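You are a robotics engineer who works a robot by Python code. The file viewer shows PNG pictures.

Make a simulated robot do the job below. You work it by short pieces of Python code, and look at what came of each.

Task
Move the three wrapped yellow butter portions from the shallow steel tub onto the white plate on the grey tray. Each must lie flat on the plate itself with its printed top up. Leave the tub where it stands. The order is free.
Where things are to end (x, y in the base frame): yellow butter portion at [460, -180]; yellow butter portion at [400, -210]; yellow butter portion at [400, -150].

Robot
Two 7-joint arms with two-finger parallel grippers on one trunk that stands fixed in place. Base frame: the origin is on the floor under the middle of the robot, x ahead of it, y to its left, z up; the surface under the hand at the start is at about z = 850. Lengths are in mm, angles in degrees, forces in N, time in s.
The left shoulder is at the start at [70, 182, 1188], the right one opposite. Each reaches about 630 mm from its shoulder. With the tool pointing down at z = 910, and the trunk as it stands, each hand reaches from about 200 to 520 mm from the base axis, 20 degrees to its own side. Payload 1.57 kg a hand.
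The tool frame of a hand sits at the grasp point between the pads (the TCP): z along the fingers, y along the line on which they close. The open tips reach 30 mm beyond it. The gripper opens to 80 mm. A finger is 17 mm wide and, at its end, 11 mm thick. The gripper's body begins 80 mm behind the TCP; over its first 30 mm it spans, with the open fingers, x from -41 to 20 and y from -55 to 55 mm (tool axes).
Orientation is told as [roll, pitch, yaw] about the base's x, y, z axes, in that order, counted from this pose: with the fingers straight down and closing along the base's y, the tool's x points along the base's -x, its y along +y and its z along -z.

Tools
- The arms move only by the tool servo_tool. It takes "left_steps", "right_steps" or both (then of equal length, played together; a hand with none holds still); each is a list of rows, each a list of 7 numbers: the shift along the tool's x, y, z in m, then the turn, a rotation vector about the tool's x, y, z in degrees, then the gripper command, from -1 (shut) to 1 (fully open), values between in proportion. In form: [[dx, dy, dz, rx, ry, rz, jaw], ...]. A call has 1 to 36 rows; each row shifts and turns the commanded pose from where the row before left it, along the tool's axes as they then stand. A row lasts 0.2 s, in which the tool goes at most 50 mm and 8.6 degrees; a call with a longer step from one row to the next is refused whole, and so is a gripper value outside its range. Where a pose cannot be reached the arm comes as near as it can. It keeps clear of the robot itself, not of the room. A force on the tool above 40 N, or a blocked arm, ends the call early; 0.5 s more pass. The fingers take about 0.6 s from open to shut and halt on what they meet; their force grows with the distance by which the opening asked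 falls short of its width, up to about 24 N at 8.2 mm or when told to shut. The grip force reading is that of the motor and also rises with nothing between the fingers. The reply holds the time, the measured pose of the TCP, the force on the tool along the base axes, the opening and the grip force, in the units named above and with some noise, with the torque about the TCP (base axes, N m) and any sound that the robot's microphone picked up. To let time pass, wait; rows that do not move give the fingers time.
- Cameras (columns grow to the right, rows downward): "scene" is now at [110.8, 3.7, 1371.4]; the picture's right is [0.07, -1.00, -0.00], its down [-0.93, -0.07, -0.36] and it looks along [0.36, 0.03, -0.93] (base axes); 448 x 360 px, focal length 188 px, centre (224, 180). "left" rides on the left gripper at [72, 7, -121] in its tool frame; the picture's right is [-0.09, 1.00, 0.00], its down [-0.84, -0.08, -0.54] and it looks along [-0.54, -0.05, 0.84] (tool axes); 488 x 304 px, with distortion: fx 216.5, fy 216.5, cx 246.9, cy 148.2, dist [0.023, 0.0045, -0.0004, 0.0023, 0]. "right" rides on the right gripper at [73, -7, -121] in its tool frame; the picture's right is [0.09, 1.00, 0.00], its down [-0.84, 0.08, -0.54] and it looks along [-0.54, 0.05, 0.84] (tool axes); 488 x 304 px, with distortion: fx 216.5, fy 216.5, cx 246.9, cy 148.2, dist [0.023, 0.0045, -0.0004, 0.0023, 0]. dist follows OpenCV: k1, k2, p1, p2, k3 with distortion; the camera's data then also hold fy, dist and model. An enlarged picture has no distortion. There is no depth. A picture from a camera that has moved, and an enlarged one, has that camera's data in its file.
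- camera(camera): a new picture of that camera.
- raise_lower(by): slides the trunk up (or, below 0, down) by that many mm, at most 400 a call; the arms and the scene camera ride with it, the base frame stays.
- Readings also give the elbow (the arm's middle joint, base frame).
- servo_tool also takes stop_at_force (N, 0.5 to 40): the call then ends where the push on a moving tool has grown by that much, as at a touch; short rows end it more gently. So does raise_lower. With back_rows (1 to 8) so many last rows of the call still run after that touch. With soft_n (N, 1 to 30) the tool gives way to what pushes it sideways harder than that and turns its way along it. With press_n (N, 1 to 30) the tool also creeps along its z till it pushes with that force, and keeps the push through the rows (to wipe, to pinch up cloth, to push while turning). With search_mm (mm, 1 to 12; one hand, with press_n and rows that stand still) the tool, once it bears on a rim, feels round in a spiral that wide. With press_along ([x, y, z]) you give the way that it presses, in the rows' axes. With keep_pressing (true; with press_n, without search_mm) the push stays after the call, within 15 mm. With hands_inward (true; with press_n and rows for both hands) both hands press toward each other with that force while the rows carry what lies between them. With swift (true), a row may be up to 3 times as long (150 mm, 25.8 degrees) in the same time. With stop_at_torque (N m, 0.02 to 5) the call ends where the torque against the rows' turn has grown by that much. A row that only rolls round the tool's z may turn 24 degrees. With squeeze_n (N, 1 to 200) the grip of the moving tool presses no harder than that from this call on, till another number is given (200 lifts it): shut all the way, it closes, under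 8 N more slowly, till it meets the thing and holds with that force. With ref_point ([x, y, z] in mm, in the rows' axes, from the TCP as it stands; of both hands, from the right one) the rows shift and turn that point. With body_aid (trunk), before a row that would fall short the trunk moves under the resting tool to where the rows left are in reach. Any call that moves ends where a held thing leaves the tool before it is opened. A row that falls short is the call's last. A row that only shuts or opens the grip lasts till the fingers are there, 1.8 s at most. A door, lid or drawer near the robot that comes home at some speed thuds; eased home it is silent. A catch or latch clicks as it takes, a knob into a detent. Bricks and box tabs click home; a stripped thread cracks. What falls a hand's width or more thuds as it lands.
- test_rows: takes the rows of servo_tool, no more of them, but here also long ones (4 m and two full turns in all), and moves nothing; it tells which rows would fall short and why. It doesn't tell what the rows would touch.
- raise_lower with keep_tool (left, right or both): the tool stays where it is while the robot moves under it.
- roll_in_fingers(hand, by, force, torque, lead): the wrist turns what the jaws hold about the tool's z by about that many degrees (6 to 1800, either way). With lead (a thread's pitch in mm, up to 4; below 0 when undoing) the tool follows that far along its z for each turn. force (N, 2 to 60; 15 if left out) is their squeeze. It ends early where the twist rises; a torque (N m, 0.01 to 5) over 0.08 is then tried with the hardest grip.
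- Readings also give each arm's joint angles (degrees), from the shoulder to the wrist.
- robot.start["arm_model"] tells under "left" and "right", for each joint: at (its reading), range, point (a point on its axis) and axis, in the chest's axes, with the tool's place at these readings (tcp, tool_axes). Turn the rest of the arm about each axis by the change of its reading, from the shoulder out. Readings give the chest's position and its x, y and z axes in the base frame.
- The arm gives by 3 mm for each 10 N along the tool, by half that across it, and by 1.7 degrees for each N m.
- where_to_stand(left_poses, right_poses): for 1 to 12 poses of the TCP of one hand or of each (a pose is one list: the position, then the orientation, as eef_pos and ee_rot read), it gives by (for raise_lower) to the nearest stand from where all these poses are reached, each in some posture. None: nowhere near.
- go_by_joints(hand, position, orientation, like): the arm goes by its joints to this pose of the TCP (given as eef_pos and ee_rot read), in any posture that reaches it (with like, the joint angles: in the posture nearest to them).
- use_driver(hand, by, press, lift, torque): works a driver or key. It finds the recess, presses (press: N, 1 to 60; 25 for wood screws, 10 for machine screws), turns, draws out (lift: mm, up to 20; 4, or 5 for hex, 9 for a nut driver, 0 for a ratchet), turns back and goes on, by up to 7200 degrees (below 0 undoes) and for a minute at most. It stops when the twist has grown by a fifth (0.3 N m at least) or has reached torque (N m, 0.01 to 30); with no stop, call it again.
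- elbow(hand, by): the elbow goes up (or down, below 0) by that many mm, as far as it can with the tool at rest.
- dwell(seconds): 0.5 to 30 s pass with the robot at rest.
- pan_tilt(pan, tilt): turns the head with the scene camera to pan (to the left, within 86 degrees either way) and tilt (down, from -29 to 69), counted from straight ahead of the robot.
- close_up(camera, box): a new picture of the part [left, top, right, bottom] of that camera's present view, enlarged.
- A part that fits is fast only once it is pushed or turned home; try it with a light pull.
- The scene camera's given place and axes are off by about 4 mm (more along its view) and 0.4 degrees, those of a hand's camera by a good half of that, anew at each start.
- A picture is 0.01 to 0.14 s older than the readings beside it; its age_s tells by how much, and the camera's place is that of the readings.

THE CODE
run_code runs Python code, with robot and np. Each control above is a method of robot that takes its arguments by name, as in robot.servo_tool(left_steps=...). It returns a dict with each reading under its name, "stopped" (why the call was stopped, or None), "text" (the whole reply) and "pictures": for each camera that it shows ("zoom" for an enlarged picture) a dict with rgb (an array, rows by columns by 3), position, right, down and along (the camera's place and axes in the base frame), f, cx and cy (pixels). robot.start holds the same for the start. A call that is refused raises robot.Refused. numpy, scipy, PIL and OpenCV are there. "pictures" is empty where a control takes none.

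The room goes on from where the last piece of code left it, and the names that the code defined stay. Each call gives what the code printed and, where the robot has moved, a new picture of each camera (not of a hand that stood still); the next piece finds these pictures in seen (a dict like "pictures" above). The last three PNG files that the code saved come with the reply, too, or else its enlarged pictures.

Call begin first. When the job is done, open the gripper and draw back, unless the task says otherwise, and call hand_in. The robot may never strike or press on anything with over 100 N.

Request:
begin()

```text
The code runs in /workdir/runs/start0.
t: 0.0
left_eef_pos: [423.4, 171.7, 1124.8]
left_ee_rot: [-0.1, 0.2, 0.1]
left_ft_force: [-0.2, 0.6, 0.4]
left_moment: [-0.03, 0.0, 0.02]
left_grip_width: 80.0
left_gripper_force: 0.0
left_joint angles: [105.8, 28.5, -75.8, 64.6, 93.8, -115.3, 38.8]
left_elbow: [262.4, 267.1, 1246.0]
right_eef_pos: [406.3, -206.2, 1136.8]
right_ee_rot: [0.0, 0.2, 0.0]
right_ft_force: [-0.8, -0.5, -0.1]
right_moment: [-0.01, 0.02, -0.01]
right_grip_width: 79.8
right_gripper_force: 0.0
right_joint angles: [111.0, 37.1, -81.4, 70.3, -80.5, 115.3, -143.4]
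right_elbow: [242.7, -296.9, 1256.5]
trunk travel left (down, up): [-825.0, 115.0]
chest position: [3.2, 0.1, 1189.0]
chest axes: [[1.0, -0.0002, -0.0033], [0.0002, 1.0, 0.0002], [0.0033, -0.0002, 1.0]]
head pan, tilt: [4.1, 68.8]
at 0 s; pictures: scene, right, left
```

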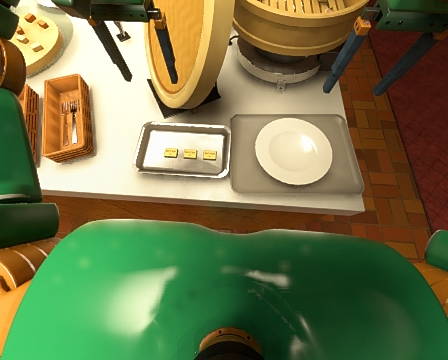

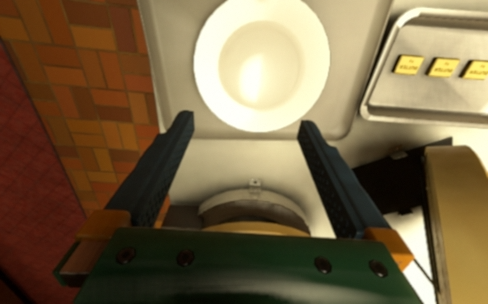

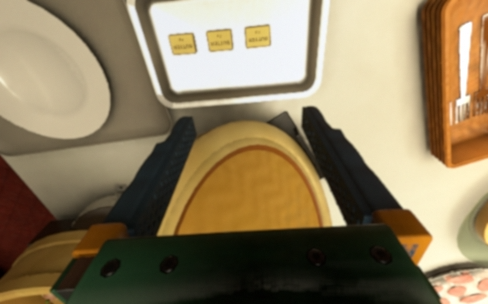

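```python
for c,p in robot.start['pictures'].items():
    print(c,{k:(v if k!='rgb' else v.shape) for k,v in p.items()})
print(robot.start.keys())
z1=robot.close_up(camera='scene',box=[125,95,245,191])
z2=robot.close_up(camera='scene',box=[220,90,370,210])
z3=robot.close_up(camera='left',box=[140,0,320,112])
for z in (z1,z2,z3):
    print({k:(v if k!='rgb' else v.shape) for k,v in z['pictures']['zoom'].items()})
```

```text
scene {'position': array([ 110.8,    3.7, 1371.4]), 'right': array([ 7.090e-02, -9.975e-01, -4.000e-04]), 'down': array([-0.9309, -0.066 , -0.3593]), 'along': array([ 0.3584,  0.0259, -0.9332]), 'f': 187.7, 'cx': 224.0, 'cy': 180.0, 'age_s': 0.028, 'rgb': (360, 448, 3)}
right {'position': array([ 333.7, -214.5, 1258.8]), 'right': array([-9.210e-02,  9.958e-01, -5.000e-04]), 'down': array([0.8365, 0.0777, 0.5424]), 'along': array([ 0.5401,  0.0495, -0.8401]), 'f': 216.5, 'cx': 246.9, 'cy': 148.2, 'fy': 216.5, 'dist': array([ 0.023 ,  0.0045, -0.0004,  0.0023,  0.    ]), 'model': 'radial', 'age_s': 0.018, 'rgb': (304, 488, 3)}
left {'position': array([ 350.9,  177.8, 1247.1]), 'right': array([9.280e-02, 9.957e-01, 9.000e-04]), 'down': array([ 0.8367, -0.0785,  0.5421]), 'along': array([ 0.5397, -0.0495, -0.8404]), 'f': 216.5, 'cx': 246.9, 'cy': 148.2, 'fy': 216.5, 'dist': array([ 0.023 ,  0.0045, -0.0004,  0.0023,  0.    ]), 'model': 'radial', 'age_s': 0.018, 'rgb': (304, 488, 3)}
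dict_keys(['stopped', 'text', 't', 'left_eef_pos', 'left_ee_rot', 'left_ft_force', 'left_moment', 'left_grip_width', 'left_gripper_force', 'left_joint angles', 'left_elbow', 'right_eef_pos', 'right_ee_rot', 'right_ft_force', 'right_moment', 'right_grip_width', 'right_gripper_force', 'right_joint angles', 'right_elbow', 'trunk travel left (down, up)', 'chest position', 'chest axes', 'head pan, tilt', 'pictures', 'arm_model'])
{'position': array([ 110.8,    3.7, 1371.4]), 'right': array([ 7.090e-02, -9.975e-01, -4.000e-04]), 'down': array([-0.9309, -0.066 , -0.3593]), 'along': array([ 0.3584,  0.0259, -0.9332]), 'f': 700.7, 'cx': 369.6, 'cy': 318.1, 'age_s': 0.028, 'rgb': (360, 448, 3)}
{'position': array([ 110.8,    3.7, 1371.4]), 'right': array([ 7.090e-02, -9.975e-01, -4.000e-04]), 'down': array([-0.9309, -0.066 , -0.3593]), 'along': array([ 0.3584,  0.0259, -0.9332]), 'f': 560.5, 'cx': 11.9, 'cy': 269.6, 'age_s': 0.028, 'rgb': (360, 448, 3)}
{'position': array([ 350.9,  177.8, 1247.1]), 'right': array([9.280e-02, 9.957e-01, 9.000e-04]), 'down': array([ 0.8367, -0.0785,  0.5421]), 'along': array([ 0.5397, -0.0495, -0.8404]), 'f': 589.5, 'cx': 290.0, 'cy': 402.3, 'age_s': 0.018, 'rgb': (308, 488, 3)}
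at 0 s; pictures: 002_zoom.png, 003_zoom.png, 004_zoom.png
```

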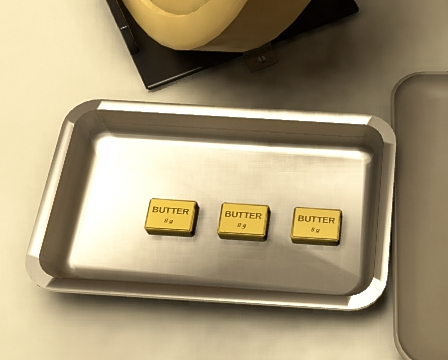

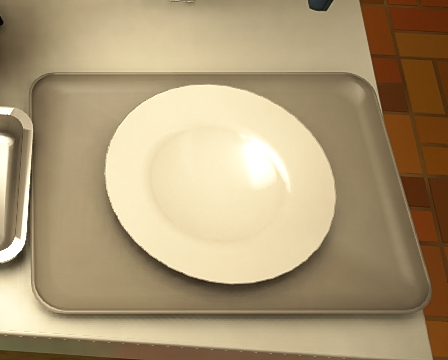

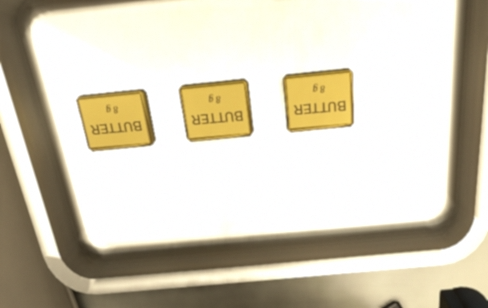

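```python
import cv2
from PIL import Image
from scipy.spatial.transform import Rotation as Rot
def ray(p,u,v):
    if 'dist' in p and p.get('dist') is not None:
        K=np.array([[p['f'],0,p['cx']],[0,p.get('fy',p['f']),p['cy']],[0,0,1]])
        x,y=cv2.undistortPoints(np.array([[[u,v]]],float),K,np.array(p['dist'],float))[0,0]
    else:
        x=(u-p['cx'])/p['f'];y=(v-p['cy'])/p['f']
    d=x*np.array(p['right'])+y*np.array(p['down'])+np.array(p['along'])
    return np.array(p['position'],float),d/np.linalg.norm(d)
def onz(p,u,v,z):
    o,d=ray(p,u,v); return o+d*(z-o[2])/d[2]
def tri(*obs):
    A=np.zeros((3,3));b=np.zeros(3);R=[]
    for p,u,v in obs:
        o,d=ray(p,u,v);M=np.eye(3)-np.outer(d,d);A+=M;b+=M@o;R.append((o,M))
    x=np.linalg.solve(A,b)
    return x.round(1),[round(float(np.linalg.norm(M@(x-o))),1) for o,M in R]
def proj(p,X):
    r=np.array(X,float)-p['position'];z=r@p['along'];x=r@p['right']/z;y=r@p['down']/z
    if 'dist' in p and p.get('dist') is not None:
        k1,k2,p1,p2,k3=p['dist'];r2=x*x+y*y;s=1+k1*r2+k2*r2*r2
        x,y=x*s+2*p1*x*y+p2*(r2+2*x*x),y*s+p1*(r2+2*y*y)+2*p2*x*y
    return np.array([p['cx']+p['f']*x,p['cy']+p['f']*y])
Z1,Z2,Z3=[z['pictures']['zoom'] for z in (z1,z2,z3)]
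z4=robot.close_up(camera='right',box=[350,0,488,130]);Z4=z4['pictures']['zoom']
z5=robot.close_up(camera='right',box=[140,0,380,150]);Z5=z5['pictures']['zoom']
for a,b in [((170,214),(318,99)),((243,219),(215,110)),((316,223),(113,121))]:
    print(tri((Z1,*a),(Z3,*b)))
print(onz(Z2,220,183,870))
for uv in [(105,180),(336,195),(215,84),(235,284)]: print(onz(Z2,*uv,875))
for uv in [(30,280),(375,305),(395,120),(75,100)]: print(onz(Z1,*uv,880))
```

```text
(array([390.6, 191.3, 855. ]), [0.2, 0.2])
(array([390.6, 129.6, 854.7]), [0.4, 0.4])
(array([390.4,  67.9, 856.6]), [0.7, 0.7])
[ 412.69732032 -187.21633015  870.        ]
[404.95023122 -69.54789237 875.        ]
[ 404.11621238 -300.15871242  875.        ]
[ 532.81866426 -187.51296641  875.        ]
[ 301.81266867 -192.64916699  875.        ]
[312.34510823 279.6330065  880.        ]
[310.41283613  14.01430578 880.        ]
[479.60169947   8.66372751 880.        ]
[480.8137311  282.44983822 880.        ]
at 0 s; pictures: 005_zoom.png, 006_zoom.png
```

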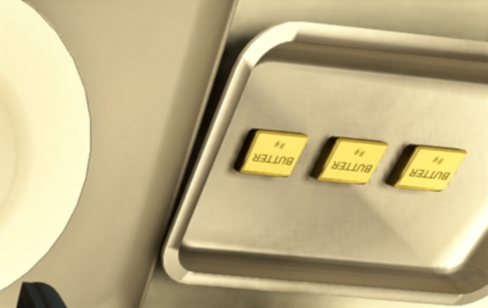

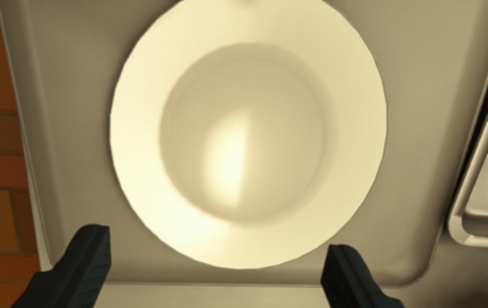

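```python
for a,b,c in [((170,214),(318,99),(433,167)),((243,219),(215,110),(355,160)),((316,223),(113,121),(274,152))]:
    print(tri((Z1,*a),(Z3,*b),(Z4,*c)), tri((Z1,*a),(Z4,*c)), tri((Z3,*b),(Z4,*c)))
for hand in ('left','right'):
  for yaw in (0,90,-90):
    poses=[[390,191,885,0,0,yaw],[390,68,885,0,0,yaw],[460,-180,890,0,0,yaw],[400,-210,890,0,0,yaw],[400,-150,890,0,0,yaw],[390,191,960,0,0,yaw],[460,-180,960,0,0,yaw]]
    try:
        r=robot.where_to_stand(**{hand+'_poses':poses}); print(hand,yaw,r['text'])
    except Exception as e: print(hand,yaw,e)
r=robot.pan_tilt(pan=4,tilt=45)
print(r['text'])
S2=robot.camera(camera='scene')['pictures']['scene']
Image.fromarray(S2['rgb']).resize((1344,1080),Image.LANCZOS).save('s2.png')
Image.fromarray(robot.start['pictures']['scene']['rgb']).resize((1344,1080),Image.LANCZOS).save('s1.png')
```

```text
(array([390.4, 191.1, 859.5]), [2.2, 0.2, 2.4]) (array([390.6, 191.4, 859.2]), [2.3, 2.3]) (array([391. , 190.9, 861.9]), [1.0, 1.0])
(array([390.4, 130.1, 859.9]), [2.8, 0.2, 2.9]) (array([390.6, 130.4, 859.4]), [2.9, 2.9]) (array([391.3, 130.2, 862.6]), [1.2, 1.2])
(array([390.7,  68.7, 859.9]), [2.4, 0.5, 2.6]) (array([391.2,  69.5, 858.5]), [2.5, 2.5]) (array([391.5,  68.8, 862.2]), [1.1, 1.1])
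left 0 by: None
left 90 by: None
left -90 by: None
right 0 by: None
right 90 by: None
right -90 by: None
t: 1.3
left_eef_pos: [423.2, 171.5, 1124.8]
left_ee_rot: [-0.1, 0.2, 0.1]
left_ft_force: [-0.1, -0.3, -0.3]
left_moment: [-0.01, -0.01, -0.03]
left_grip_width: 80.0
left_gripper_force: 0.0
left_joint angles: [105.8, 28.4, -75.8, 64.6, 93.9, -115.4, 38.8]
left_elbow: [262.4, 267.1, 1246.0]
right_eef_pos: [406.6, -205.9, 1136.7]
right_ee_rot: [0.0, 0.2, 0.0]
right_ft_force: [-1.0, -0.6, -0.4]
right_moment: [-0.01, 0.0, 0.01]
right_grip_width: 79.8
right_gripper_force: 0.2
right_joint angles: [111.0, 37.0, -81.4, 70.1, -80.6, 115.3, -143.4]
right_elbow: [242.7, -296.9, 1256.5]
trunk travel left (down, up): [-825.0, 115.0]
chest position: [3.2, 0.1, 1189.0]
chest axes: [[1.0, 0.0, -0.0033], [0.0, 1.0, 0.0002], [0.0033, -0.0002, 1.0]]
head pan, tilt: [4.1, 44.9]
at 1 s; pictures: scene, s2.png, s1.png
```

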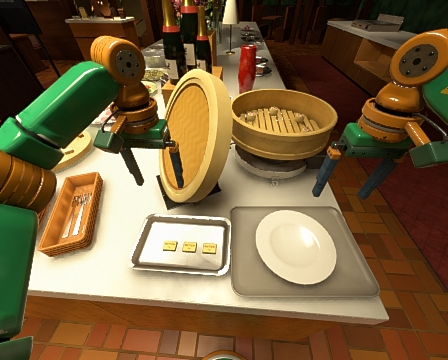

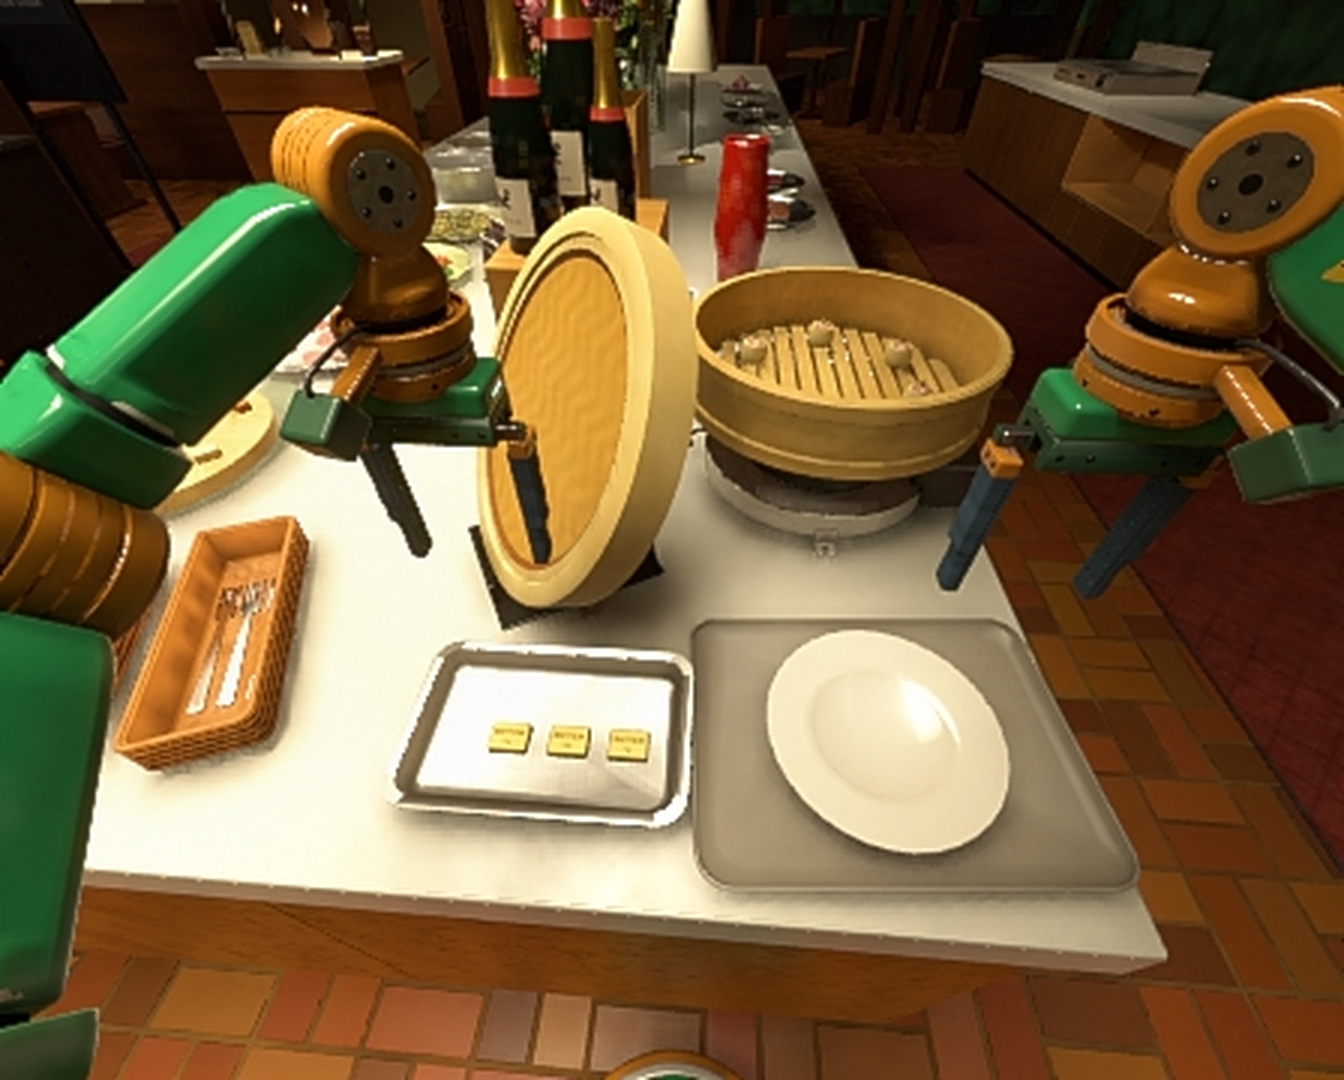

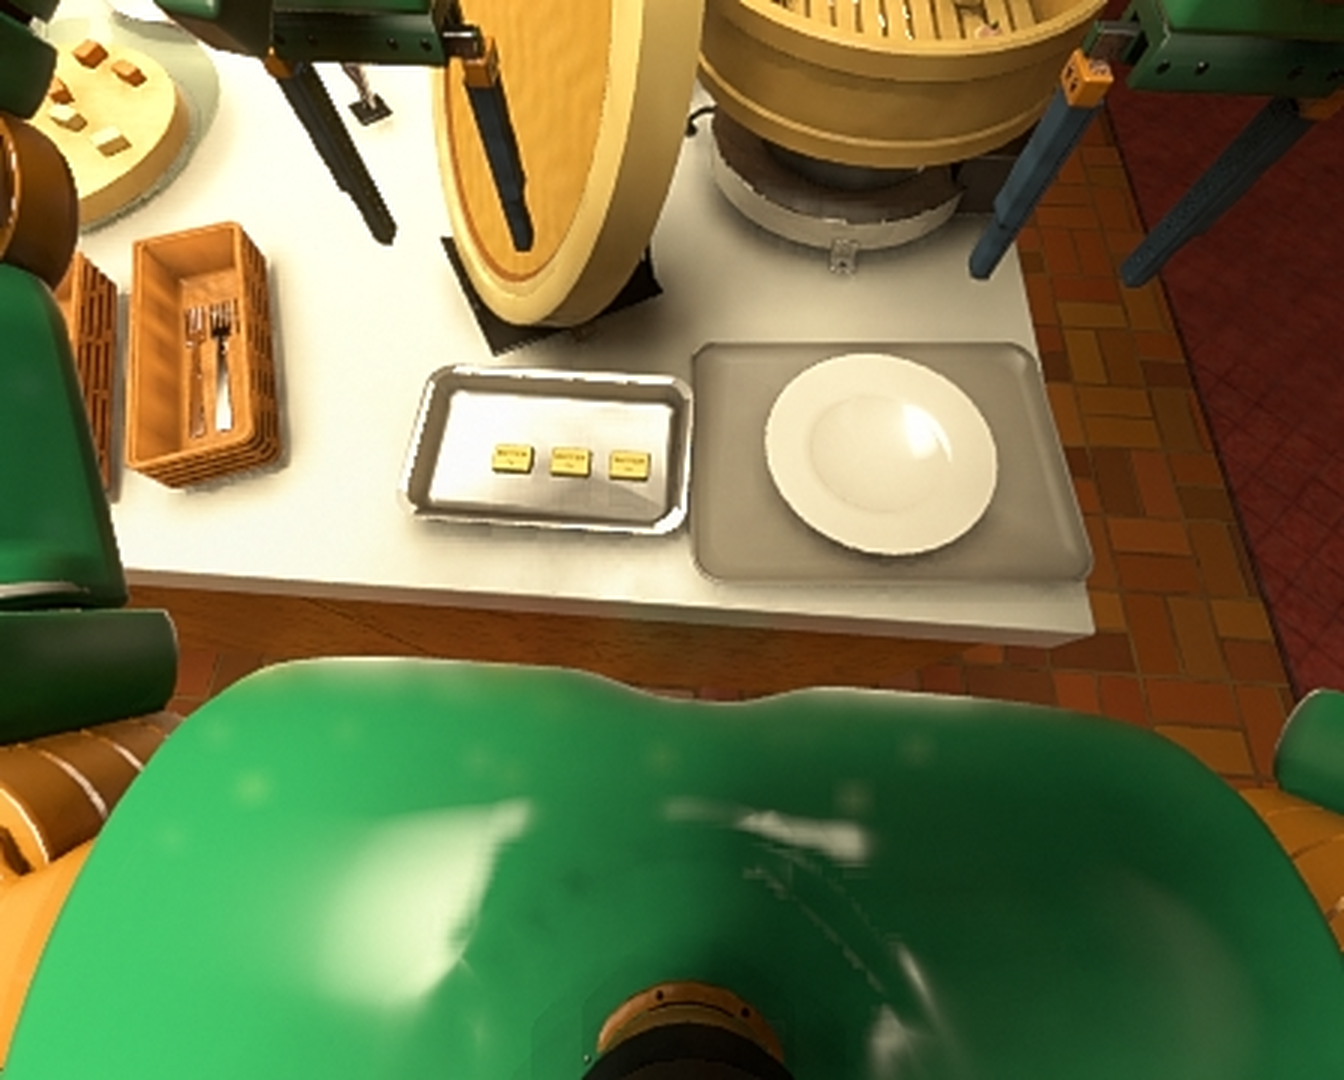

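```python
print(robot.start['arm_model'])
pts=[(390,191,890),(390,130,890),(390,68,890),(460,-180,895),(400,-210,895),(400,-150,895)]
for hand in ('left','right'):
  for yaw in (0,90,-90,180):
    out=[]
    for p in pts:
        r=robot.where_to_stand(**{hand+'_poses':[[*p,0,0,yaw]]}); out.append(r['text'])
    print(hand,yaw,out)
```

```text
{'left': {'at': [105.83, 28.5, -75.85, 64.6, 93.84, -115.34, 38.77], 'range': [[-66.0, 170.0], [-23.0, 147.0], [-147.0, 147.0], [2.0, 144.0], [-164.0, 164.0], [-115.0, 115.0], [-172.0, 172.0]], 'point': [[66.1, 130.0, 0.0], [66.1, 182.3, 0.0], [121.4, 213.5, 15.9], [259.0, 267.4, 61.1], [317.8, 248.8, 90.3], [414.2, 171.3, 149.5], [414.5, 171.3, 94.5]], 'axis': [[0.0, -1.0, 0.0002], [-0.276, 0.0002, 0.9612], [-0.8447, -0.4772, -0.2425], [0.3798, -0.2151, -0.8997], [-0.703, 0.565, -0.4318], [-0.6253, -0.7804, -0.0031], [-0.0052, 0.0003, 1.0]], 'slides': [False, False, False, False, False, False, False], 'tcp': [415.3, 171.3, -60.5], 'tool_axes': [[-1.0, -0.0011, -0.0052], [-0.0011, 1.0, -0.0003], [0.0052, -0.0003, -1.0]]}, 'right': {'at': [111.01, 37.07, -81.44, 70.27, -80.54, 115.3, -143.41], 'range': [[-66.0, 170.0], [-23.0, 147.0], [-147.0, 147.0], [2.0, 144.0], [-164.0, 164.0], [-115.0, 115.0], [-172.0, 172.0]], 'point': [[66.1, -129.6, 0.0], [66.1, -181.8, 0.1], [114.8, -221.3, 19.0], [239.8, -295.8, 71.0], [298.4, -279.6, 102.2], [397.5, -205.7, 161.3], [397.8, -205.8, 106.3]], 'axis': [[0.0, -1.0, 0.0002], [0.3617, -0.0002, -0.9323], [0.7439, -0.6027, 0.2887], [-0.4413, -0.1186, 0.8895], [0.7235, 0.5393, 0.4309], [-0.5961, 0.8029, -0.004], [0.0054, -0.0009, -1.0]], 'slides': [False, False, False, False, False, False, False], 'tcp': [398.7, -205.9, -48.7], 'tool_axes': [[-1.0, -0.0001, -0.0054], [-0.0001, 1.0, -0.0009], [0.0054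, -0.0009, -1.0]]}}
left 0 ['by: 0.0', 'by: 0.0', 'by: -100.0', 'by: None', 'by: None', 'by: None']
left 90 ['by: 0.0', 'by: 0.0', 'by: -100.0', 'by: None', 'by: None', 'by: None']
left -90 ['by: 0.0', 'by: 0.0', 'by: -100.0', 'by: None', 'by: None', 'by: None']
left 180 ['by: 0.0', 'by: 0.0', 'by: -100.0', 'by: None', 'by: None', 'by: None']
right 0 ['by: None', 'by: None', 'by: None', 'by: -100.0', 'by: 0.0', 'by: -100.0']
right 90 ['by: None', 'by: None', 'by: None', 'by: -100.0', 'by: 0.0', 'by: -100.0']
right -90 ['by: None', 'by: None', 'by: None', 'by: -100.0', 'by: 0.0', 'by: -100.0']
right 180 ['by: None', 'by: None', 'by: None', 'by: -100.0', 'by: 0.0', 'by: -100.0']
at 1 s; pictures: scene
```

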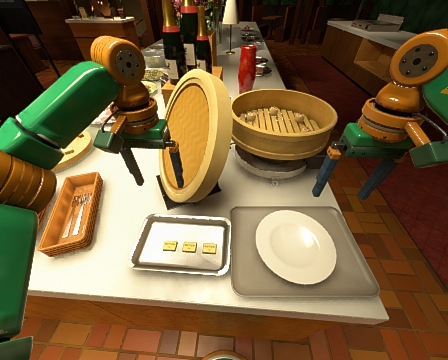

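```python
import time
R0=np.diag([-1.,1,-1])
def Rtool(rpy): return Rot.from_euler('xyz',rpy,degrees=True).as_matrix()@R0
def rpy_of(R): return Rot.from_matrix(R@R0.T).as_euler('xyz',degrees=True)
def Rz(a): return Rot.from_euler('z',a,degrees=True).as_matrix()
def Rx(a): return Rot.from_euler('x',a,degrees=True).as_matrix()
def Ry(a): return Rot.from_euler('y',a,degrees=True).as_matrix()
def wts(hand,poses):
    return robot.where_to_stand(**{hand+'_poses':[[float(v) for v in [*p,*rpy_of(R)]] for p,R in poses]})['by']
t0=time.time()
for hand,ys in (('left',(68,45,20,0,-30,-60)),('right',(-60,-30,0,20,45,68))):
    for x in (350,390):
        print(hand,x,[(y,wts(hand,[((x,y,890),Rz(90)@R0)])) for y in ys], round(time.time()-t0,1))
for t in (15,25,35,45):
    print('right roll',t,[(y,wts('right',[((390,y,885),Rx(t)@Rz(90)@R0)])) for y in (68,130,191)],round(time.time()-t0,1))
print((Rx(30)@R0)[:,2])
```

```text
left 350 [(68, 0.0), (45, 0.0), (20, 0.0), (0, -100.0), (-30, -100.0), (-60, -100.0)] 1.5
left 390 [(68, -100.0), (45, -100.0), (20, -100.0), (0, -100.0), (-30, -100.0), (-60, None)] 3.0
right 350 [(-60, 0.0), (-30, 0.0), (0, -100.0), (20, -100.0), (45, -100.0), (68, -100.0)] 4.3
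right 390 [(-60, -100.0), (-30, -100.0), (0, -100.0), (20, -100.0), (45, -100.0), (68, None)] 5.7
right roll 15 [(68, -100.0), (130, None), (191, None)] 6.5
right roll 25 [(68, -100.0), (130, -100.0), (191, None)] 7.2
right roll 35 [(68, -100.0), (130, -100.0), (191, None)] 8.0
right roll 45 [(68, -100.0), (130, -100.0), (191, -100.0)] 8.7
[ 0.         0.5       -0.8660254]
at 1 s; pictures: scene
```

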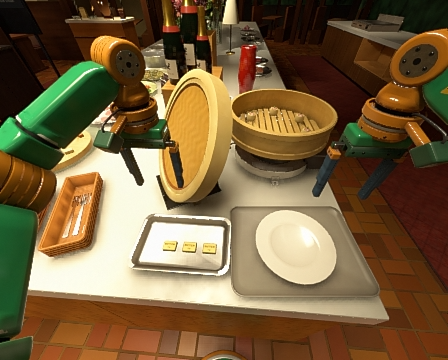

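```python
from scipy.optimize import least_squares
S1=robot.start['pictures']['scene'];L1=robot.start['pictures']['left'];R1=robot.start['pictures']['right']
obs=[(S2,u/3,v/3) for u,v in [(585,250),(625,310),(615,420),(575,520),(530,568),(497,500),(505,370),(540,280)]]+[(L1,*q) for q in [(245,147),(200,180),(178,225),(300,175),(322,220)]]+[(S1,u/3,v/3) for u,v in [(520,282),(465,220),(445,100),(570,210),(605,50)]]
def fit_circle(obs,x0):
    def res(x):
        c=x[:3];n=np.array([np.cos(x[4])*np.cos(x[3]),np.cos(x[4])*np.sin(x[3]),np.sin(x[4])]);out=[]
        a=np.cross(n,[0,0.1,1.]);a/=np.linalg.norm(a);b=np.cross(n,a)
        th=np.linspace(0,2*np.pi,1440);P=c+x[5]*(np.outer(np.cos(th),a)+np.outer(np.sin(th),b))
        for p,u,v in obs:
            o,d=ray(p,u,v);r=P-o;out.append(np.min(np.linalg.norm(np.cross(r,d),axis=1)))
        return out
    return least_squares(res,x0,diff_step=1e-3)
f=fit_circle(obs,[620,120,1020,2.6,0.2,130]);print(f.x,np.round(f.fun,1))
c=f.x[:3];x=f.x;n=np.array([np.cos(x[4])*np.cos(x[3]),np.cos(x[4])*np.sin(x[3]),np.sin(x[4])])
a=np.cross(n,[0,0,1.]);a/=np.linalg.norm(a);b=np.cross(n,a)
for th in range(0,360,30): print(th,(c+(x[5]+28)*(np.cos(np.radians(th))*a+np.sin(np.radians(th))*b)).round())
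# butter top corners (left zoom)
for q in [(284,75),(351,69),(353,123),(288,129)]: print(onz(Z3,*q,861).round(1))
# tub rim corners
print('rim',tri((Z1,380,298),(Z4,265,32)), tri((Z1,388,122),(Z4,172,272),(Z3,55,283)))
```

```text
[6.64800394e+02 1.86514855e+02 1.06018351e+03 2.05491674e+00
 5.01016694e-01 1.70252783e+02] [1.1 2.9 1.6 6.  3.1 6.2 2.9 0.3 2.6 1.3 0.2 6.9 5.6 3.6 2.8 5.1 0.2 1. ]
0 [ 840.  279. 1060.]
30 [795. 309. 973.]
60 [714. 306. 910.]
90 [620. 271. 886.]
120 [539. 213. 910.]
150 [491. 149. 973.]
180 [ 489.   94. 1060.]
210 [ 535.   64. 1147.]
240 [ 615.   67. 1211.]
270 [ 709.  102. 1234.]
300 [ 791.  160. 1211.]
330 [ 839.  224. 1147.]
[376.  172.4 861. ]
[376.6 210.8 861. ]
[404.8 210.9 861. ]
[404.5 172.  861. ]
rim (array([319.5,  12.8, 880.6]), [3.8, 3.8]) (array([478. ,  14.7, 885.1]), [3.7, 3.9, 0.8])
at 1 s; pictures: none, as the robot has not moved
```

```python
from scipy.spatial.transform import Slerp
state={'r':r if 'left_eef_pos' in r else None}
state['r']=robot.dwell(seconds=0.5)
JAW={'left':1.0,'right':1.0}
def cur(hand):
    r=state['r'];return np.array(r[hand+'_eef_pos'],float),Rtool(r[hand+'_ee_rot'])
def jw(mm): return float(np.clip(mm/40-1,-1,1))
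def mkrows(p0,Ra,way,jaw,step=25,ang=6):
    rows=[];p=np.array(p0,float);R=Ra
    for p1,Rb in way:
        p1=np.array(p1,float); Rb=R if Rb is None else Rb
        th=np.degrees(Rot.from_matrix(R.T@Rb).magnitude())
        n=int(max(1,np.ceil(np.linalg.norm(p1-p)/step),np.ceil(th/ang)))
        sl=Slerp([0,1],Rot.from_matrix([R,Rb]));ps=p.copy()
        for i in range(1,n+1):
            pn=ps+(p1-ps)*i/n;Rn=sl(i/n).as_matrix()
            rows.append([*map(float,R.T@(pn-p)/1000),*map(float,Rot.from_matrix(R.T@Rn).as_rotvec(degrees=True)),float(jaw)])
            p,R=pn,Rn
    return rows
def show(r,hand):
    print('t',r['t'],'stopped',r['stopped'],'pos',r[hand+'_eef_pos'],'rot',r[hand+'_ee_rot'],'F',r[hand+'_ft_force'],'w',r[hand+'_grip_width'],'gf',r[hand+'_gripper_force'],'\n  q',r[hand+'_joint angles'],'elbow',r[hand+'_elbow'],'chest',r['chest position'])
    known=('t:','left_','right_','trunk travel','chest ','head pan')
    extra=[l for l in r['text'].split('\n') if not l.startswith(known)]
    if extra: print('  ',extra)
def test(hand,way,**kw):
    p,R=cur(hand);rows=mkrows(p,R,way,JAW[hand],**kw)
    t=robot.test_rows(**{hand+'_steps':rows});print(len(rows),t['text']);return t
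def go(hand,way,jaw=None,step=25,ang=6,hold=1,**kw):
    if jaw is not None: JAW[hand]=jaw
    p,R=cur(hand);rows=mkrows(p,R,way,JAW[hand],step,ang)+[[0,0,0,0,0,0,JAW[hand]]]*hold
    r=robot.servo_tool(**{hand+'_steps':rows},**kw);state['r']=r;show(r,hand);return r
for q in [(362,155),(358,270),(100,137),(230,140),(230,287)]: print(onz(Z1,*q,851).round(1))
test('left',[((350,300,1125),R0)])
go('left',[((350,300,1125),R0)])
r=robot.raise_lower(by=-100);state['r']=r;show(r,'left');show(r,'right')
r=robot.pan_tilt(pan=0,tilt=58);state['r']=r
```

```text
[462.6  35.6 851. ]
[352.   30.6 851. ]
[464.9 268.  851. ]
[469.9 152.9 851. ]
[329.6 132.8 851. ]
6 every row is in reach
t 3.6 stopped None pos [350.1, 300.4, 1124.3] rot [0.1, -0.1, -0.1] F [0.1, -0.6, -1.1] w 80.0 gf 0.0 
  q [115.1, 62.4, -85.9, 87.7, 101.3, -116.4, 28.4] elbow [180.3, 365.9, 1239.1] chest [3.1, 0.6, 1189.0]
   ["left joints allow a turn about the tool's z of: [0.0, -140.0]"]
t 5.4 stopped None pos [349.3, 300.6, 1024.8] rot [0.1, -0.1, -0.1] F [0.0, -0.5, 0.9] w 80.0 gf 0.0 
  q [117.5, 62.4, -89.1, 87.6, 102.2, -115.4, 28.1] elbow [175.6, 363.8, 1143.5] chest [2.9, 0.7, 1087.5]
t 5.4 stopped None pos [405.2, -206.0, 1037.2] rot [0.0, 0.2, 0.0] F [-0.8, 0.0, 0.0] w 79.8 gf 0.0 
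  q [111.0, 36.8, -81.3, 69.8, -80.6, 115.5, -143.5] elbow [245.7, -294.8, 1159.0] chest [2.9, 0.7, 1087.5]
at 7 s; pictures: scene, right, left
```

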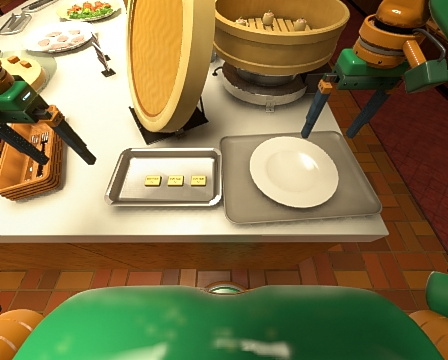

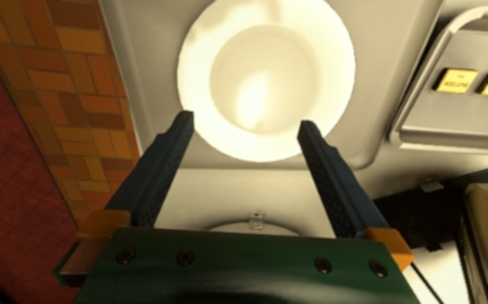

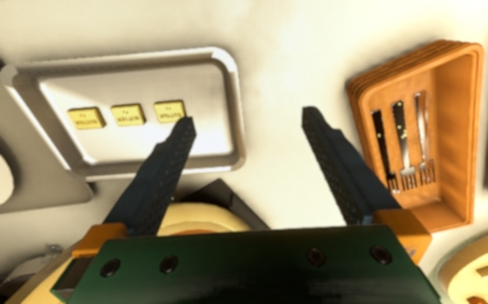

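```python
SS=dict(seen)
Z6=robot.close_up(camera='scene',box=[235,120,355,216])['pictures']['zoom']
Z7=robot.close_up(camera='right',box=[135,0,395,165])['pictures']['zoom']
Z8=robot.close_up(camera='left',box=[50,60,210,160])['pictures']['zoom']
for lean in (10,15,20,25,30):
  for y in (68,130):
    Rg=Rx(lean)@Rz(-90)@R0
    print('lean',lean,'y',y,end=' ')
    tip=np.array([391,y,855.]);z=Rg[:,2]
    test('right',[((400,-150,1000),Rz(-45)@R0),(tip-30*z+[0,-30,80],Rg),(tip-30*z,Rg)],step=45,ang=8)
```

```text
lean 10 y 68 14 every row is in reach
lean 10 y 130 14 every row is in reach
lean 15 y 68 14 every row is in reach
lean 15 y 130 14 every row is in reach
lean 20 y 68 15 every row is in reach
lean 20 y 130 15 every row is in reach
lean 25 y 68 15 every row is in reach
lean 25 y 130 15 every row is in reach
lean 30 y 68 15 every row is in reach
lean 30 y 130 15 every row is in reach
at 7 s; pictures: scene, 108_zoom.png, 109_zoom.png, 110_zoom.png
```

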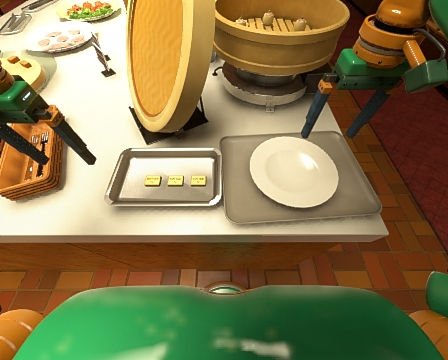

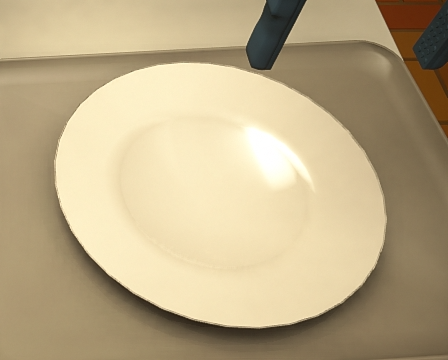

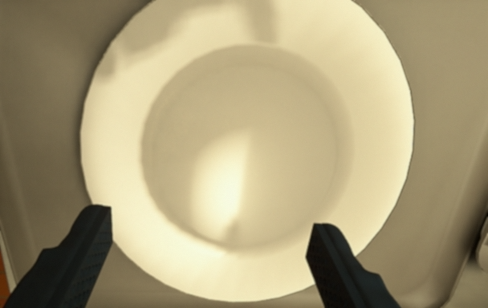

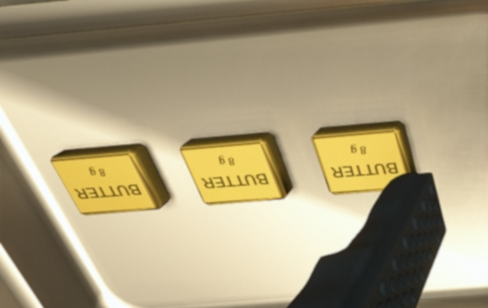

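```python
def fit_flat(obs,x0):
    f=least_squares(lambda x:[np.linalg.norm(onz(p,u,v,x[2])[:2]-x[:2])-x[3] for p,u,v in obs],x0)
    return f.x.round(1),f.fun.round(1)
rim=[(Z6,*q) for q in [(55,170),(190,63),(386,222),(255,328),(100,265),(320,105),(88,96),(350,295)]]+[(Z7,*q) for q in [(81,140),(413,125),(240,301),(107,52),(385,35)]]+[(Z5,*q) for q in [(110,125),(387,115),(245,268)]]+[(Z2,*q) for q in [(105,175),(336,197),(205,84),(235,284)]]
print(fit_flat(rim,[420,-180,875,115]))
well=[(Z7,*q) for q in [(141,155),(353,145),(245,44),(245,253)]]+[(Z6,*q) for q in [(200,114),(112,180),(230,275)]]+[(Z5,*q) for q in [(160,135),(250,42),(245,225),(338,130)]]
print(fit_flat(well,[420,-180,865,70]))
for lean in (0,10,15,20,25,30,35):
  for y in (68,130,191):
    Rg=Rx(lean)@Rz(-90)@R0
    print('lean',lean,'y',y,end=' ')
    tip=np.array([391,y,855.]);z=Rg[:,2]
    test('right',[((400,-150,1000),Rz(-45)@R0),(tip-30*z+[0,-30,70],Rg),(tip-30*z,Rg)],step=45,ang=8)
```

```text
(array([ 420.3, -183.9,  872.9,  115.7]), array([-1.3, -3.2,  2.7,  2.6,  0.1,  1.2, -2.2,  2.5, -3.7,  0.6,  5. ,
       -6. , -2.4, -2.9,  0.6,  4.4, -1.3,  2.8, -1.9,  2.4]))
(array([ 421.5, -181.4,  861.6,   74.6]), array([ 0.7,  3.3, -1.2,  3.6, -6.8, -6.2,  1.1,  0.8, -1.3,  3.4,  2.6]))
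lean 0 y 68 14 every row is in reach
lean 0 y 130 14 right hand would fall short: row 12, 13, 14 (row 12: joint 2 at its end (1 is at the shoulder); short by 24.0 mm and 4.0 degrees; no clear posture reaches the last pose from here; it does with the tool turned by [11.0, -11.0, 0.0] degrees about the base axes; with body_aid the robot looks for a place from which the rows are in reach)
lean 0 y 191 15 right hand would fall short: row 12, 13, 15 (row 12: joint 2 at its end (1 is at the shoulder); short by 45.0 mm and 6.0 degrees; no clear posture reaches the last pose from here; it does with the tool turned by [21.0, -21.0, 0.0] degrees about the base axes; with body_aid the robot looks for a place from which the rows are in reach)
lean 10 y 68 14 every row is in reach
lean 10 y 130 14 every row is in reach
lean 10 y 191 15 right hand would fall short: row 12, 13, 14, 15 (row 12: joint 2 at its end (1 is at the shoulder); short by 9.0 mm and 1.0 degrees; no clear posture reaches the last pose from here; it does with the tool turned by [21.0, -21.0, -4.0] degrees about the base axes; with body_aid the robot looks for a place from which the rows are in reach)
lean 15 y 68 14 every row is in reach
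lean 15 y 130 14 every row is in reach
lean 15 y 191 15 right hand would fall short: row 13, 14, 15 (row 13: joint 2 at its end (1 is at the shoulder); short by 29.0 mm and 4.0 degrees; no clear posture reaches the last pose from here; it does with the tool turned by [30.0, 0.0, 0.0] degrees about the base axes; with body_aid the robot looks for a place from which the rows are in reach)
lean 20 y 68 15 every row is in reach
lean 20 y 130 15 every row is in reach
lean 20 y 191 15 right hand would fall short: row 14, 15 (row 14: joint 2 at its end (1 is at the shoulder); short by 28.0 mm and 0.0 degrees; no clear posture reaches the last pose from here; it does with the tool turned by [11.0, -10.0, -4.0] degrees about the base axes; with body_aid the robot looks for a place from which the rows are in reach)
lean 25 y 68 15 every row is in reach
lean 25 y 130 15 every row is in reach
lean 25 y 191 15 right hand would fall short: row 15 (row 15: joint 2 at its end (1 is at the shoulder); short by 6.0 mm and 0.0 degrees; no clear posture reaches the last pose from here; it does with the tool turned by [11.0, -10.0, -4.0] degrees about the base axes; with body_aid the robot looks for a place from which the rows are in reach)
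lean 30 y 68 15 every row is in reach
lean 30 y 130 15 every row is in reach
lean 30 y 191 15 every row is in reach
lean 35 y 68 16 every row is in reach
lean 35 y 130 16 every row is in reach
lean 35 y 191 16 every row is in reach
at 7 s; pictures: scene
```

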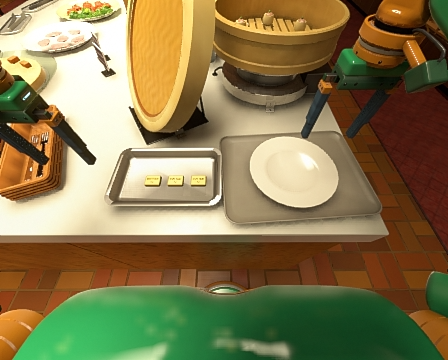

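```python
def grasp_R(lean,yaw=0): return Rz(yaw)@Rx(lean)@Rz(-90)@R0
Rg=grasp_R(8)
def tcp(tip,R): return np.array(tip,float)-30*R[:,2]
go('right',[((400,-150,1000),Rz(-45)@R0),(tcp((391,40,950),Rg),Rg)],jaw=jw(50),step=25,ang=6)
go('right',[(tcp((391,69,905),Rg),Rg)],step=15,hold=2)
```

```text
t 11.0 stopped None pos [389.3, 35.1, 978.3] rot [0.1, 8.0, -89.9] F [0.1, 0.1, -0.2] w 50.0 gf 0.1 
  q [112.0, 1.2, -97.7, 64.3, -63.6, 86.1, -27.9] elbow [274.2, -165.0, 1166.7] chest [3.2, 1.9, 1088.3]
   ["right joints allow a turn about the tool's z of: [220.0, -140.0]"]
t 12.3 stopped None pos [392.6, 63.7, 934.6] rot [0.0, 7.9, -89.9] F [0.0, -1.1, -0.3] w 50.0 gf 0.1 
  q [105.9, -6.4, -100.3, 57.9, -66.7, 81.3, -27.9] elbow [279.0, -137.2, 1142.0] chest [3.3, 2.3, 1088.3]
   ["right joints allow a turn about the tool's z of: [210.0, -140.0]"]
at 12 s; pictures: scene, right
```

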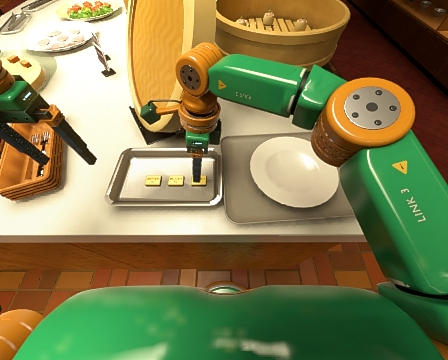

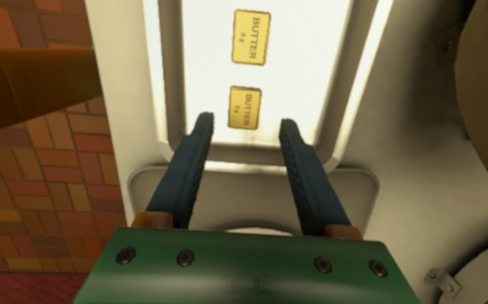

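```python
A1=robot.close_up(camera='right',box=[130,0,370,150])['pictures']['zoom']
A2=robot.close_up(camera='left',box=[30,40,210,160])['pictures']['zoom']
def butter_blobs(p,z=861,minarea=150):
    im=p['rgb'].astype(float);R_,G_,B_=im[...,0],im[...,1],im[...,2]
    m=((R_>150)&(G_>120)&(B_<0.62*G_)&(G_>0.72*R_)).astype(np.uint8)
    m=cv2.morphologyEx(m,cv2.MORPH_CLOSE,np.ones((5,5),np.uint8))
    cs,_=cv2.findContours(m,cv2.RETR_EXTERNAL,cv2.CHAIN_APPROX_NONE);out=[]
    for c in cs:
        if cv2.contourArea(c)<minarea: continue
        P=np.array([onz(p,u,v,z)[:2] for u,v in c[:,0,:]],np.float32)
        (cx,cy),(w,h),a=cv2.minAreaRect(P);out.append(np.round([cx,cy,w,h,a],1))
    return out
print(butter_blobs(A1));print(butter_blobs(A2))
p,R=cur('right')
for s in (-1,1): print('tip proj',proj(A1,p+30*R[:,2]+s*25*R[:,1]))
```

```text
[array([3.899e+02, 6.810e+01, 2.940e+01, 3.830e+01, 1.000e-01]), array([389.8, 128. ,  29.5,  39.2,   0.4])]
[array([390.4,  66.4,  40.4,  29.2,  89.8]), array([390.4, 127.8,  40. ,  29.3,  89.8]), array([390.7, 188.8,  40.1,  29.5,  89.7])]
tip proj [174.07479823 246.5532448 ]
tip proj [305.36455398 257.48900936]
at 12 s; pictures: 147_zoom.png, 148_zoom.png
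```

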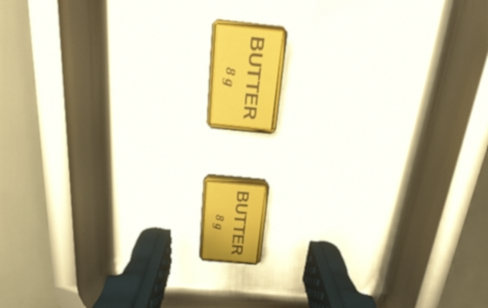

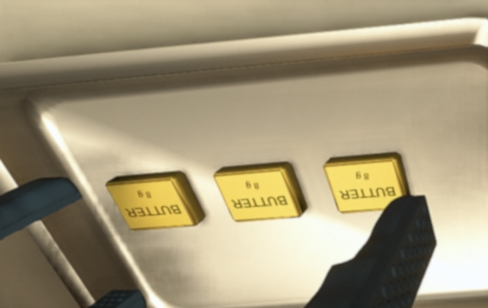

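```python
def tip(hand='right'):
    p,R=cur(hand);return (p+30*R[:,2]).round(1)
go('right',[(tcp((390.2,68,868),Rg),Rg)],jaw=jw(46),step=12,hold=2);print(tip())
go('right',[(tcp((390.2,68,848),Rg),Rg)],step=2,hold=0,stop_at_force=2.5);print(tip())
```

```text
t 13.6 stopped None pos [390.4, 66.4, 900.5] rot [-0.1, 7.8, -90.4] F [-0.9, 0.0, 0.1] w 45.9 gf 0.1 
  q [101.6, -5.7, -103.0, 61.4, -69.6, 76.2, -25.4] elbow [279.3, -137.2, 1128.5] chest [3.2, 2.2, 1088.3]
   ["right joints allow a turn about the tool's z of: [220.0, -140.0]"]
[390.4  70.5 870.8]
t 16.1 stopped stopped in row 10 (right hand): the force on the tool changed by as much as was asked; the commanded pose now lies on the row's line, as far along as the tool got pos [390.3, 61.1, 885.2] rot [-0.1, 8.2, -89.8] F [0.5, -0.3, 0.8] w 46.2 gf 0.7 
  q [99.5, -4.9, -104.1, 62.5, -71.0, 73.8, -25.9] elbow [284.7, -143.4, 1118.5] chest [3.2, 2.0, 1088.3]
   ["right joints allow a turn about the tool's z of: [220.0, -140.0]", "stopped in row 10 (right hand): the force on the tool changed by as much as was asked; the commanded pose now lies on the row's line, as far along as the tool got"]
[390.2  65.4 855.5]
at 16 s; pictures: scene, right
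```

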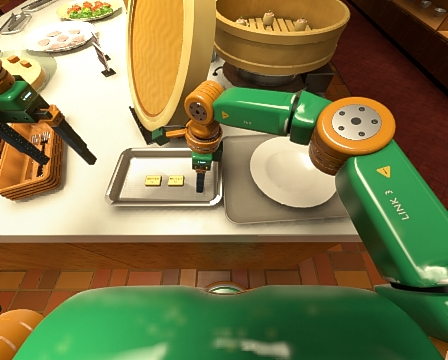

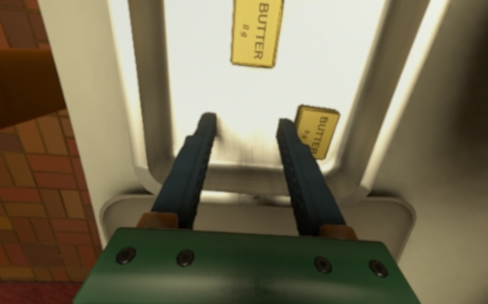

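```python
print(state['r']['text'])
A1=robot.close_up(camera='right',box=[150,40,390,190])['pictures']['zoom']
A2=robot.close_up(camera='left',box=[30,60,210,180])['pictures']['zoom']
A3=robot.close_up(camera='scene',box=[135,135,235,215])['pictures']['zoom']
print(butter_blobs(A1));print(butter_blobs(A2));print(butter_blobs(A3))
```

```text
t: 16.1
left_eef_pos: [350.1, 301.5, 1024.8]
left_ee_rot: [0.1, -0.1, -0.1]
left_ft_force: [-0.6, 0.2, 0.9]
left_moment: [0.0, 0.02, 0.01]
left_grip_width: 80.0
left_gripper_force: 0.1
left_joint angles: [117.4, 62.3, -89.1, 87.7, 102.3, -115.3, 28.3]
left_elbow: [175.6, 363.8, 1143.5]
right_eef_pos: [390.3, 61.1, 885.2]
right_ee_rot: [-0.1, 8.2, -89.8]
right_ft_force: [0.5, -0.3, 0.8]
right_moment: [0.01, -0.05, -0.02]
right_grip_width: 46.2
right_gripper_force: 0.7
right_joint angles: [99.5, -4.9, -104.1, 62.5, -71.0, 73.8, -25.9]
right_elbow: [284.7, -143.4, 1118.5]
right joints allow a turn about the tool's z of: [220.0, -140.0]
trunk travel left (down, up): [-725.0, 215.0]
chest position: [3.2, 2.0, 1088.3]
chest axes: [[1.0, 0.0, -0.0029], [0.0, 1.0, -0.0016], [0.0029, 0.0016, 1.0]]
head pan, tilt: [-0.1, 57.9]
stopped in row 10 (right hand): the force on the tool changed by as much as was asked; the commanded pose now lies on the row's line, as far along as the tool got
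[array([441.5,  63.1,  37.8,  28.7,  85.1]), array([390. , 115.7,  30.2,  16.4,   2. ])]
[array([442.6,  62.4,  39.6,  29.1,  85.8]), array([390.3, 127.9,  40.3,  29.4,  89.8]), array([390.7, 188.8,  40.2,  29.6,  89.6])]
[array([386.6, 129.2,  39.6,  28.6,  90. ]), array([386.6, 189.6,  39.4,  28.6,  90. ])]
at 16 s; pictures: 152_zoom.png, 153_zoom.png, 154_zoom.png
```

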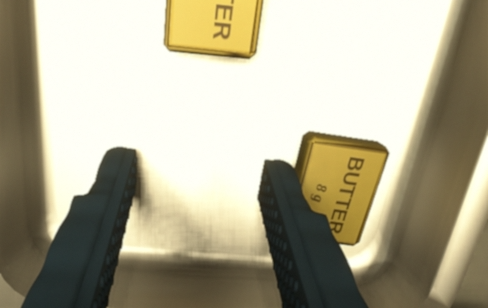

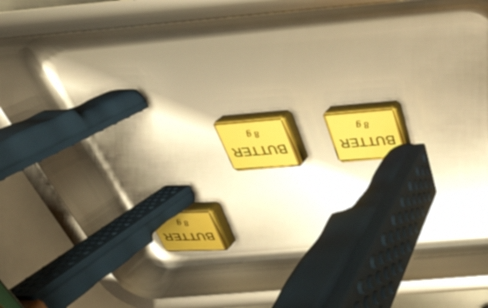

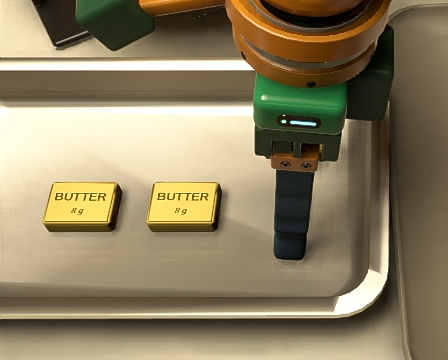

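```python
go('right',[(tcp((390,66,915),Rg),Rg)],step=12,hold=2);print(tip())
B1=robot.close_up(camera='right',box=[220,50,400,190])['pictures']['zoom']
B2=robot.close_up(camera='left',box=[50,110,150,190])['pictures']['zoom']
B3=robot.close_up(camera='scene',box=[160,135,235,195])['pictures']['zoom']
print(butter_blobs(B1));print(butter_blobs(B2));print(butter_blobs(B3))
```

```text
t 17.9 stopped None pos [389.8, 63.4, 945.6] rot [0.0, 8.2, -90.3] F [0.4, -0.2, 0.0] w 45.9 gf 0.2 
  q [106.9, -5.3, -99.0, 59.5, -66.7, 82.1, -26.5] elbow [276.3, -138.9, 1147.3] chest [3.0, 2.1, 1088.3]
   ["right joints allow a turn about the tool's z of: [220.0, -140.0]"]
[389.8  67.7 915.9]
[array([441.8,  62.3,  36.8,  28.6,  84.3]), array([390.9, 111.2,  29.7,  10.8,   3.5])]
[array([442.6,  62.5,  40.3,  29.5,  86.8]), array([395.6, 174.8,  13.7,  20.2,  84.7]), array([392.5, 127.6,  40.1,  26. ,  89.1])]
[array([386.3, 129.1,  29.3,  39.6,   0. ]), array([437.5,  54.9,  19. ,  29. ,  89.6])]
at 18 s; pictures: scene, right, 156_zoom.png, 157_zoom.png, 158_zoom.png
```

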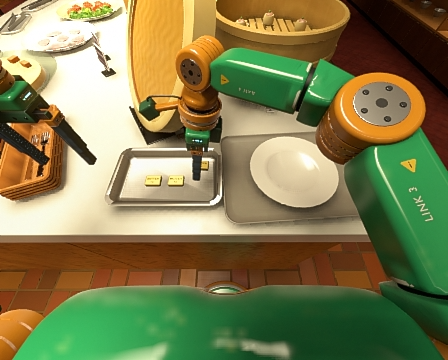

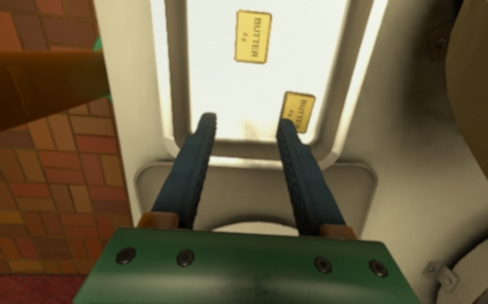

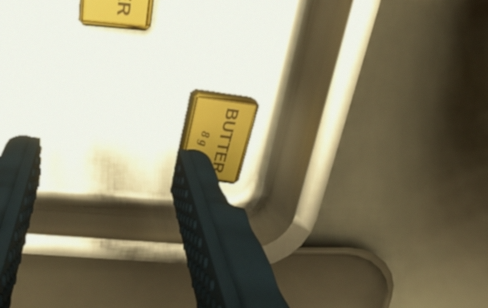

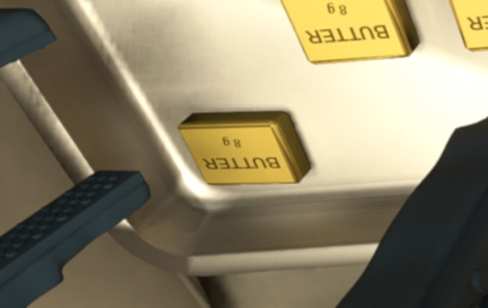

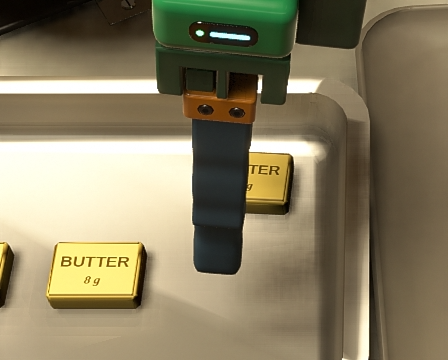

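```python
print('far wall foot',[onz(B1,*q,853).round(1) for q in [(300,20),(280,100),(258,185)]])
print('far wall top',[onz(B1,*q,880).round(1) for q in [(350,20),(325,110),(297,210)]])
print('far outer',[onz(B1,*q,880).round(1) for q in [(375,20),(347,110),(318,210)]])
print('right wall foot',[onz(B1,*q,853).round(1) for q in [(60,192),(160,198)]],[onz(A1,*q,853).round(1) for q in [(150,255),(250,260)]])
print('right wall top',[onz(B1,*q,880).round(1) for q in [(60,234),(160,238)]])
print('left cam: right foot',[onz(B2,*q,853).round(1) for q in [(80,20),(140,110),(190,185)]],'far foot',[onz(B2,*q,853).round(1) for q in [(250,195),(380,190)]])
print('left cam: right top',[onz(B2,*q,880).round(1) for q in [(20,70),(80,165)]],'far top',[onz(B2,*q,880).round(1) for q in [(250,255),(360,250)]])
print('corners',[onz(B2,*q,862).round(1) for q in [(181,126),(270,124),(298,182),(208,183)]])
print('corners',[onz(B1,*q,862).round(1) for q in [(193,92),(258,100),(237,182)]])
Image.fromarray(seen['right']['rgb']).resize((1464,912),Image.LANCZOS).save('r.png')
Image.fromarray(seen['scene']['rgb']).resize((1344,1080),Image.LANCZOS).save('s.png')
```

```text
far wall foot [array([471.3, 115.1, 853. ]), array([470.7,  80.5, 853. ]), array([469.6,  38. , 853. ])]
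far wall top [array([479.9, 117. , 880. ]), array([479.8,  82.4, 880. ]), array([479.5,  37.1, 880. ])]
far outer [array([489.5, 117.8, 880. ]), array([488.9,  83.2, 880. ]), array([489.1,  37.8, 880. ])]
right wall foot [array([370.9,  26.4, 853. ]), array([421.5,  27.1, 853. ])] [array([373.8,  25.7, 853. ]), array([415.9,  27. , 853. ])]
right wall top [array([373.4,  16.6, 880. ]), array([419.5,  18.1, 880. ])]
left cam: right foot [array([382.9,  22.9, 853. ]), array([422.8,  24.9, 853. ]), array([460.5,  26.7, 853. ])] far foot [array([468.1,  50. , 853. ]), array([470.7, 106.9, 853. ])]
left cam: right top [array([389.5,  17.1, 880. ]), array([430.6,  15.4, 880. ])] far top [array([479.9,  59.9, 880. ]), array([481.6, 106.1, 880. ])]
corners [array([426.9,  45.9, 862. ]), array([429.3,  81.5, 862. ]), array([457.6,  80.7, 862. ]), array([454.6,  43.3, 862. ])]
corners [array([427.8,  82.2, 862. ]), array([457.4,  81.1, 862. ]), array([455.7,  41.9, 862. ])]
at 18 s; pictures: r.png, s.png
```

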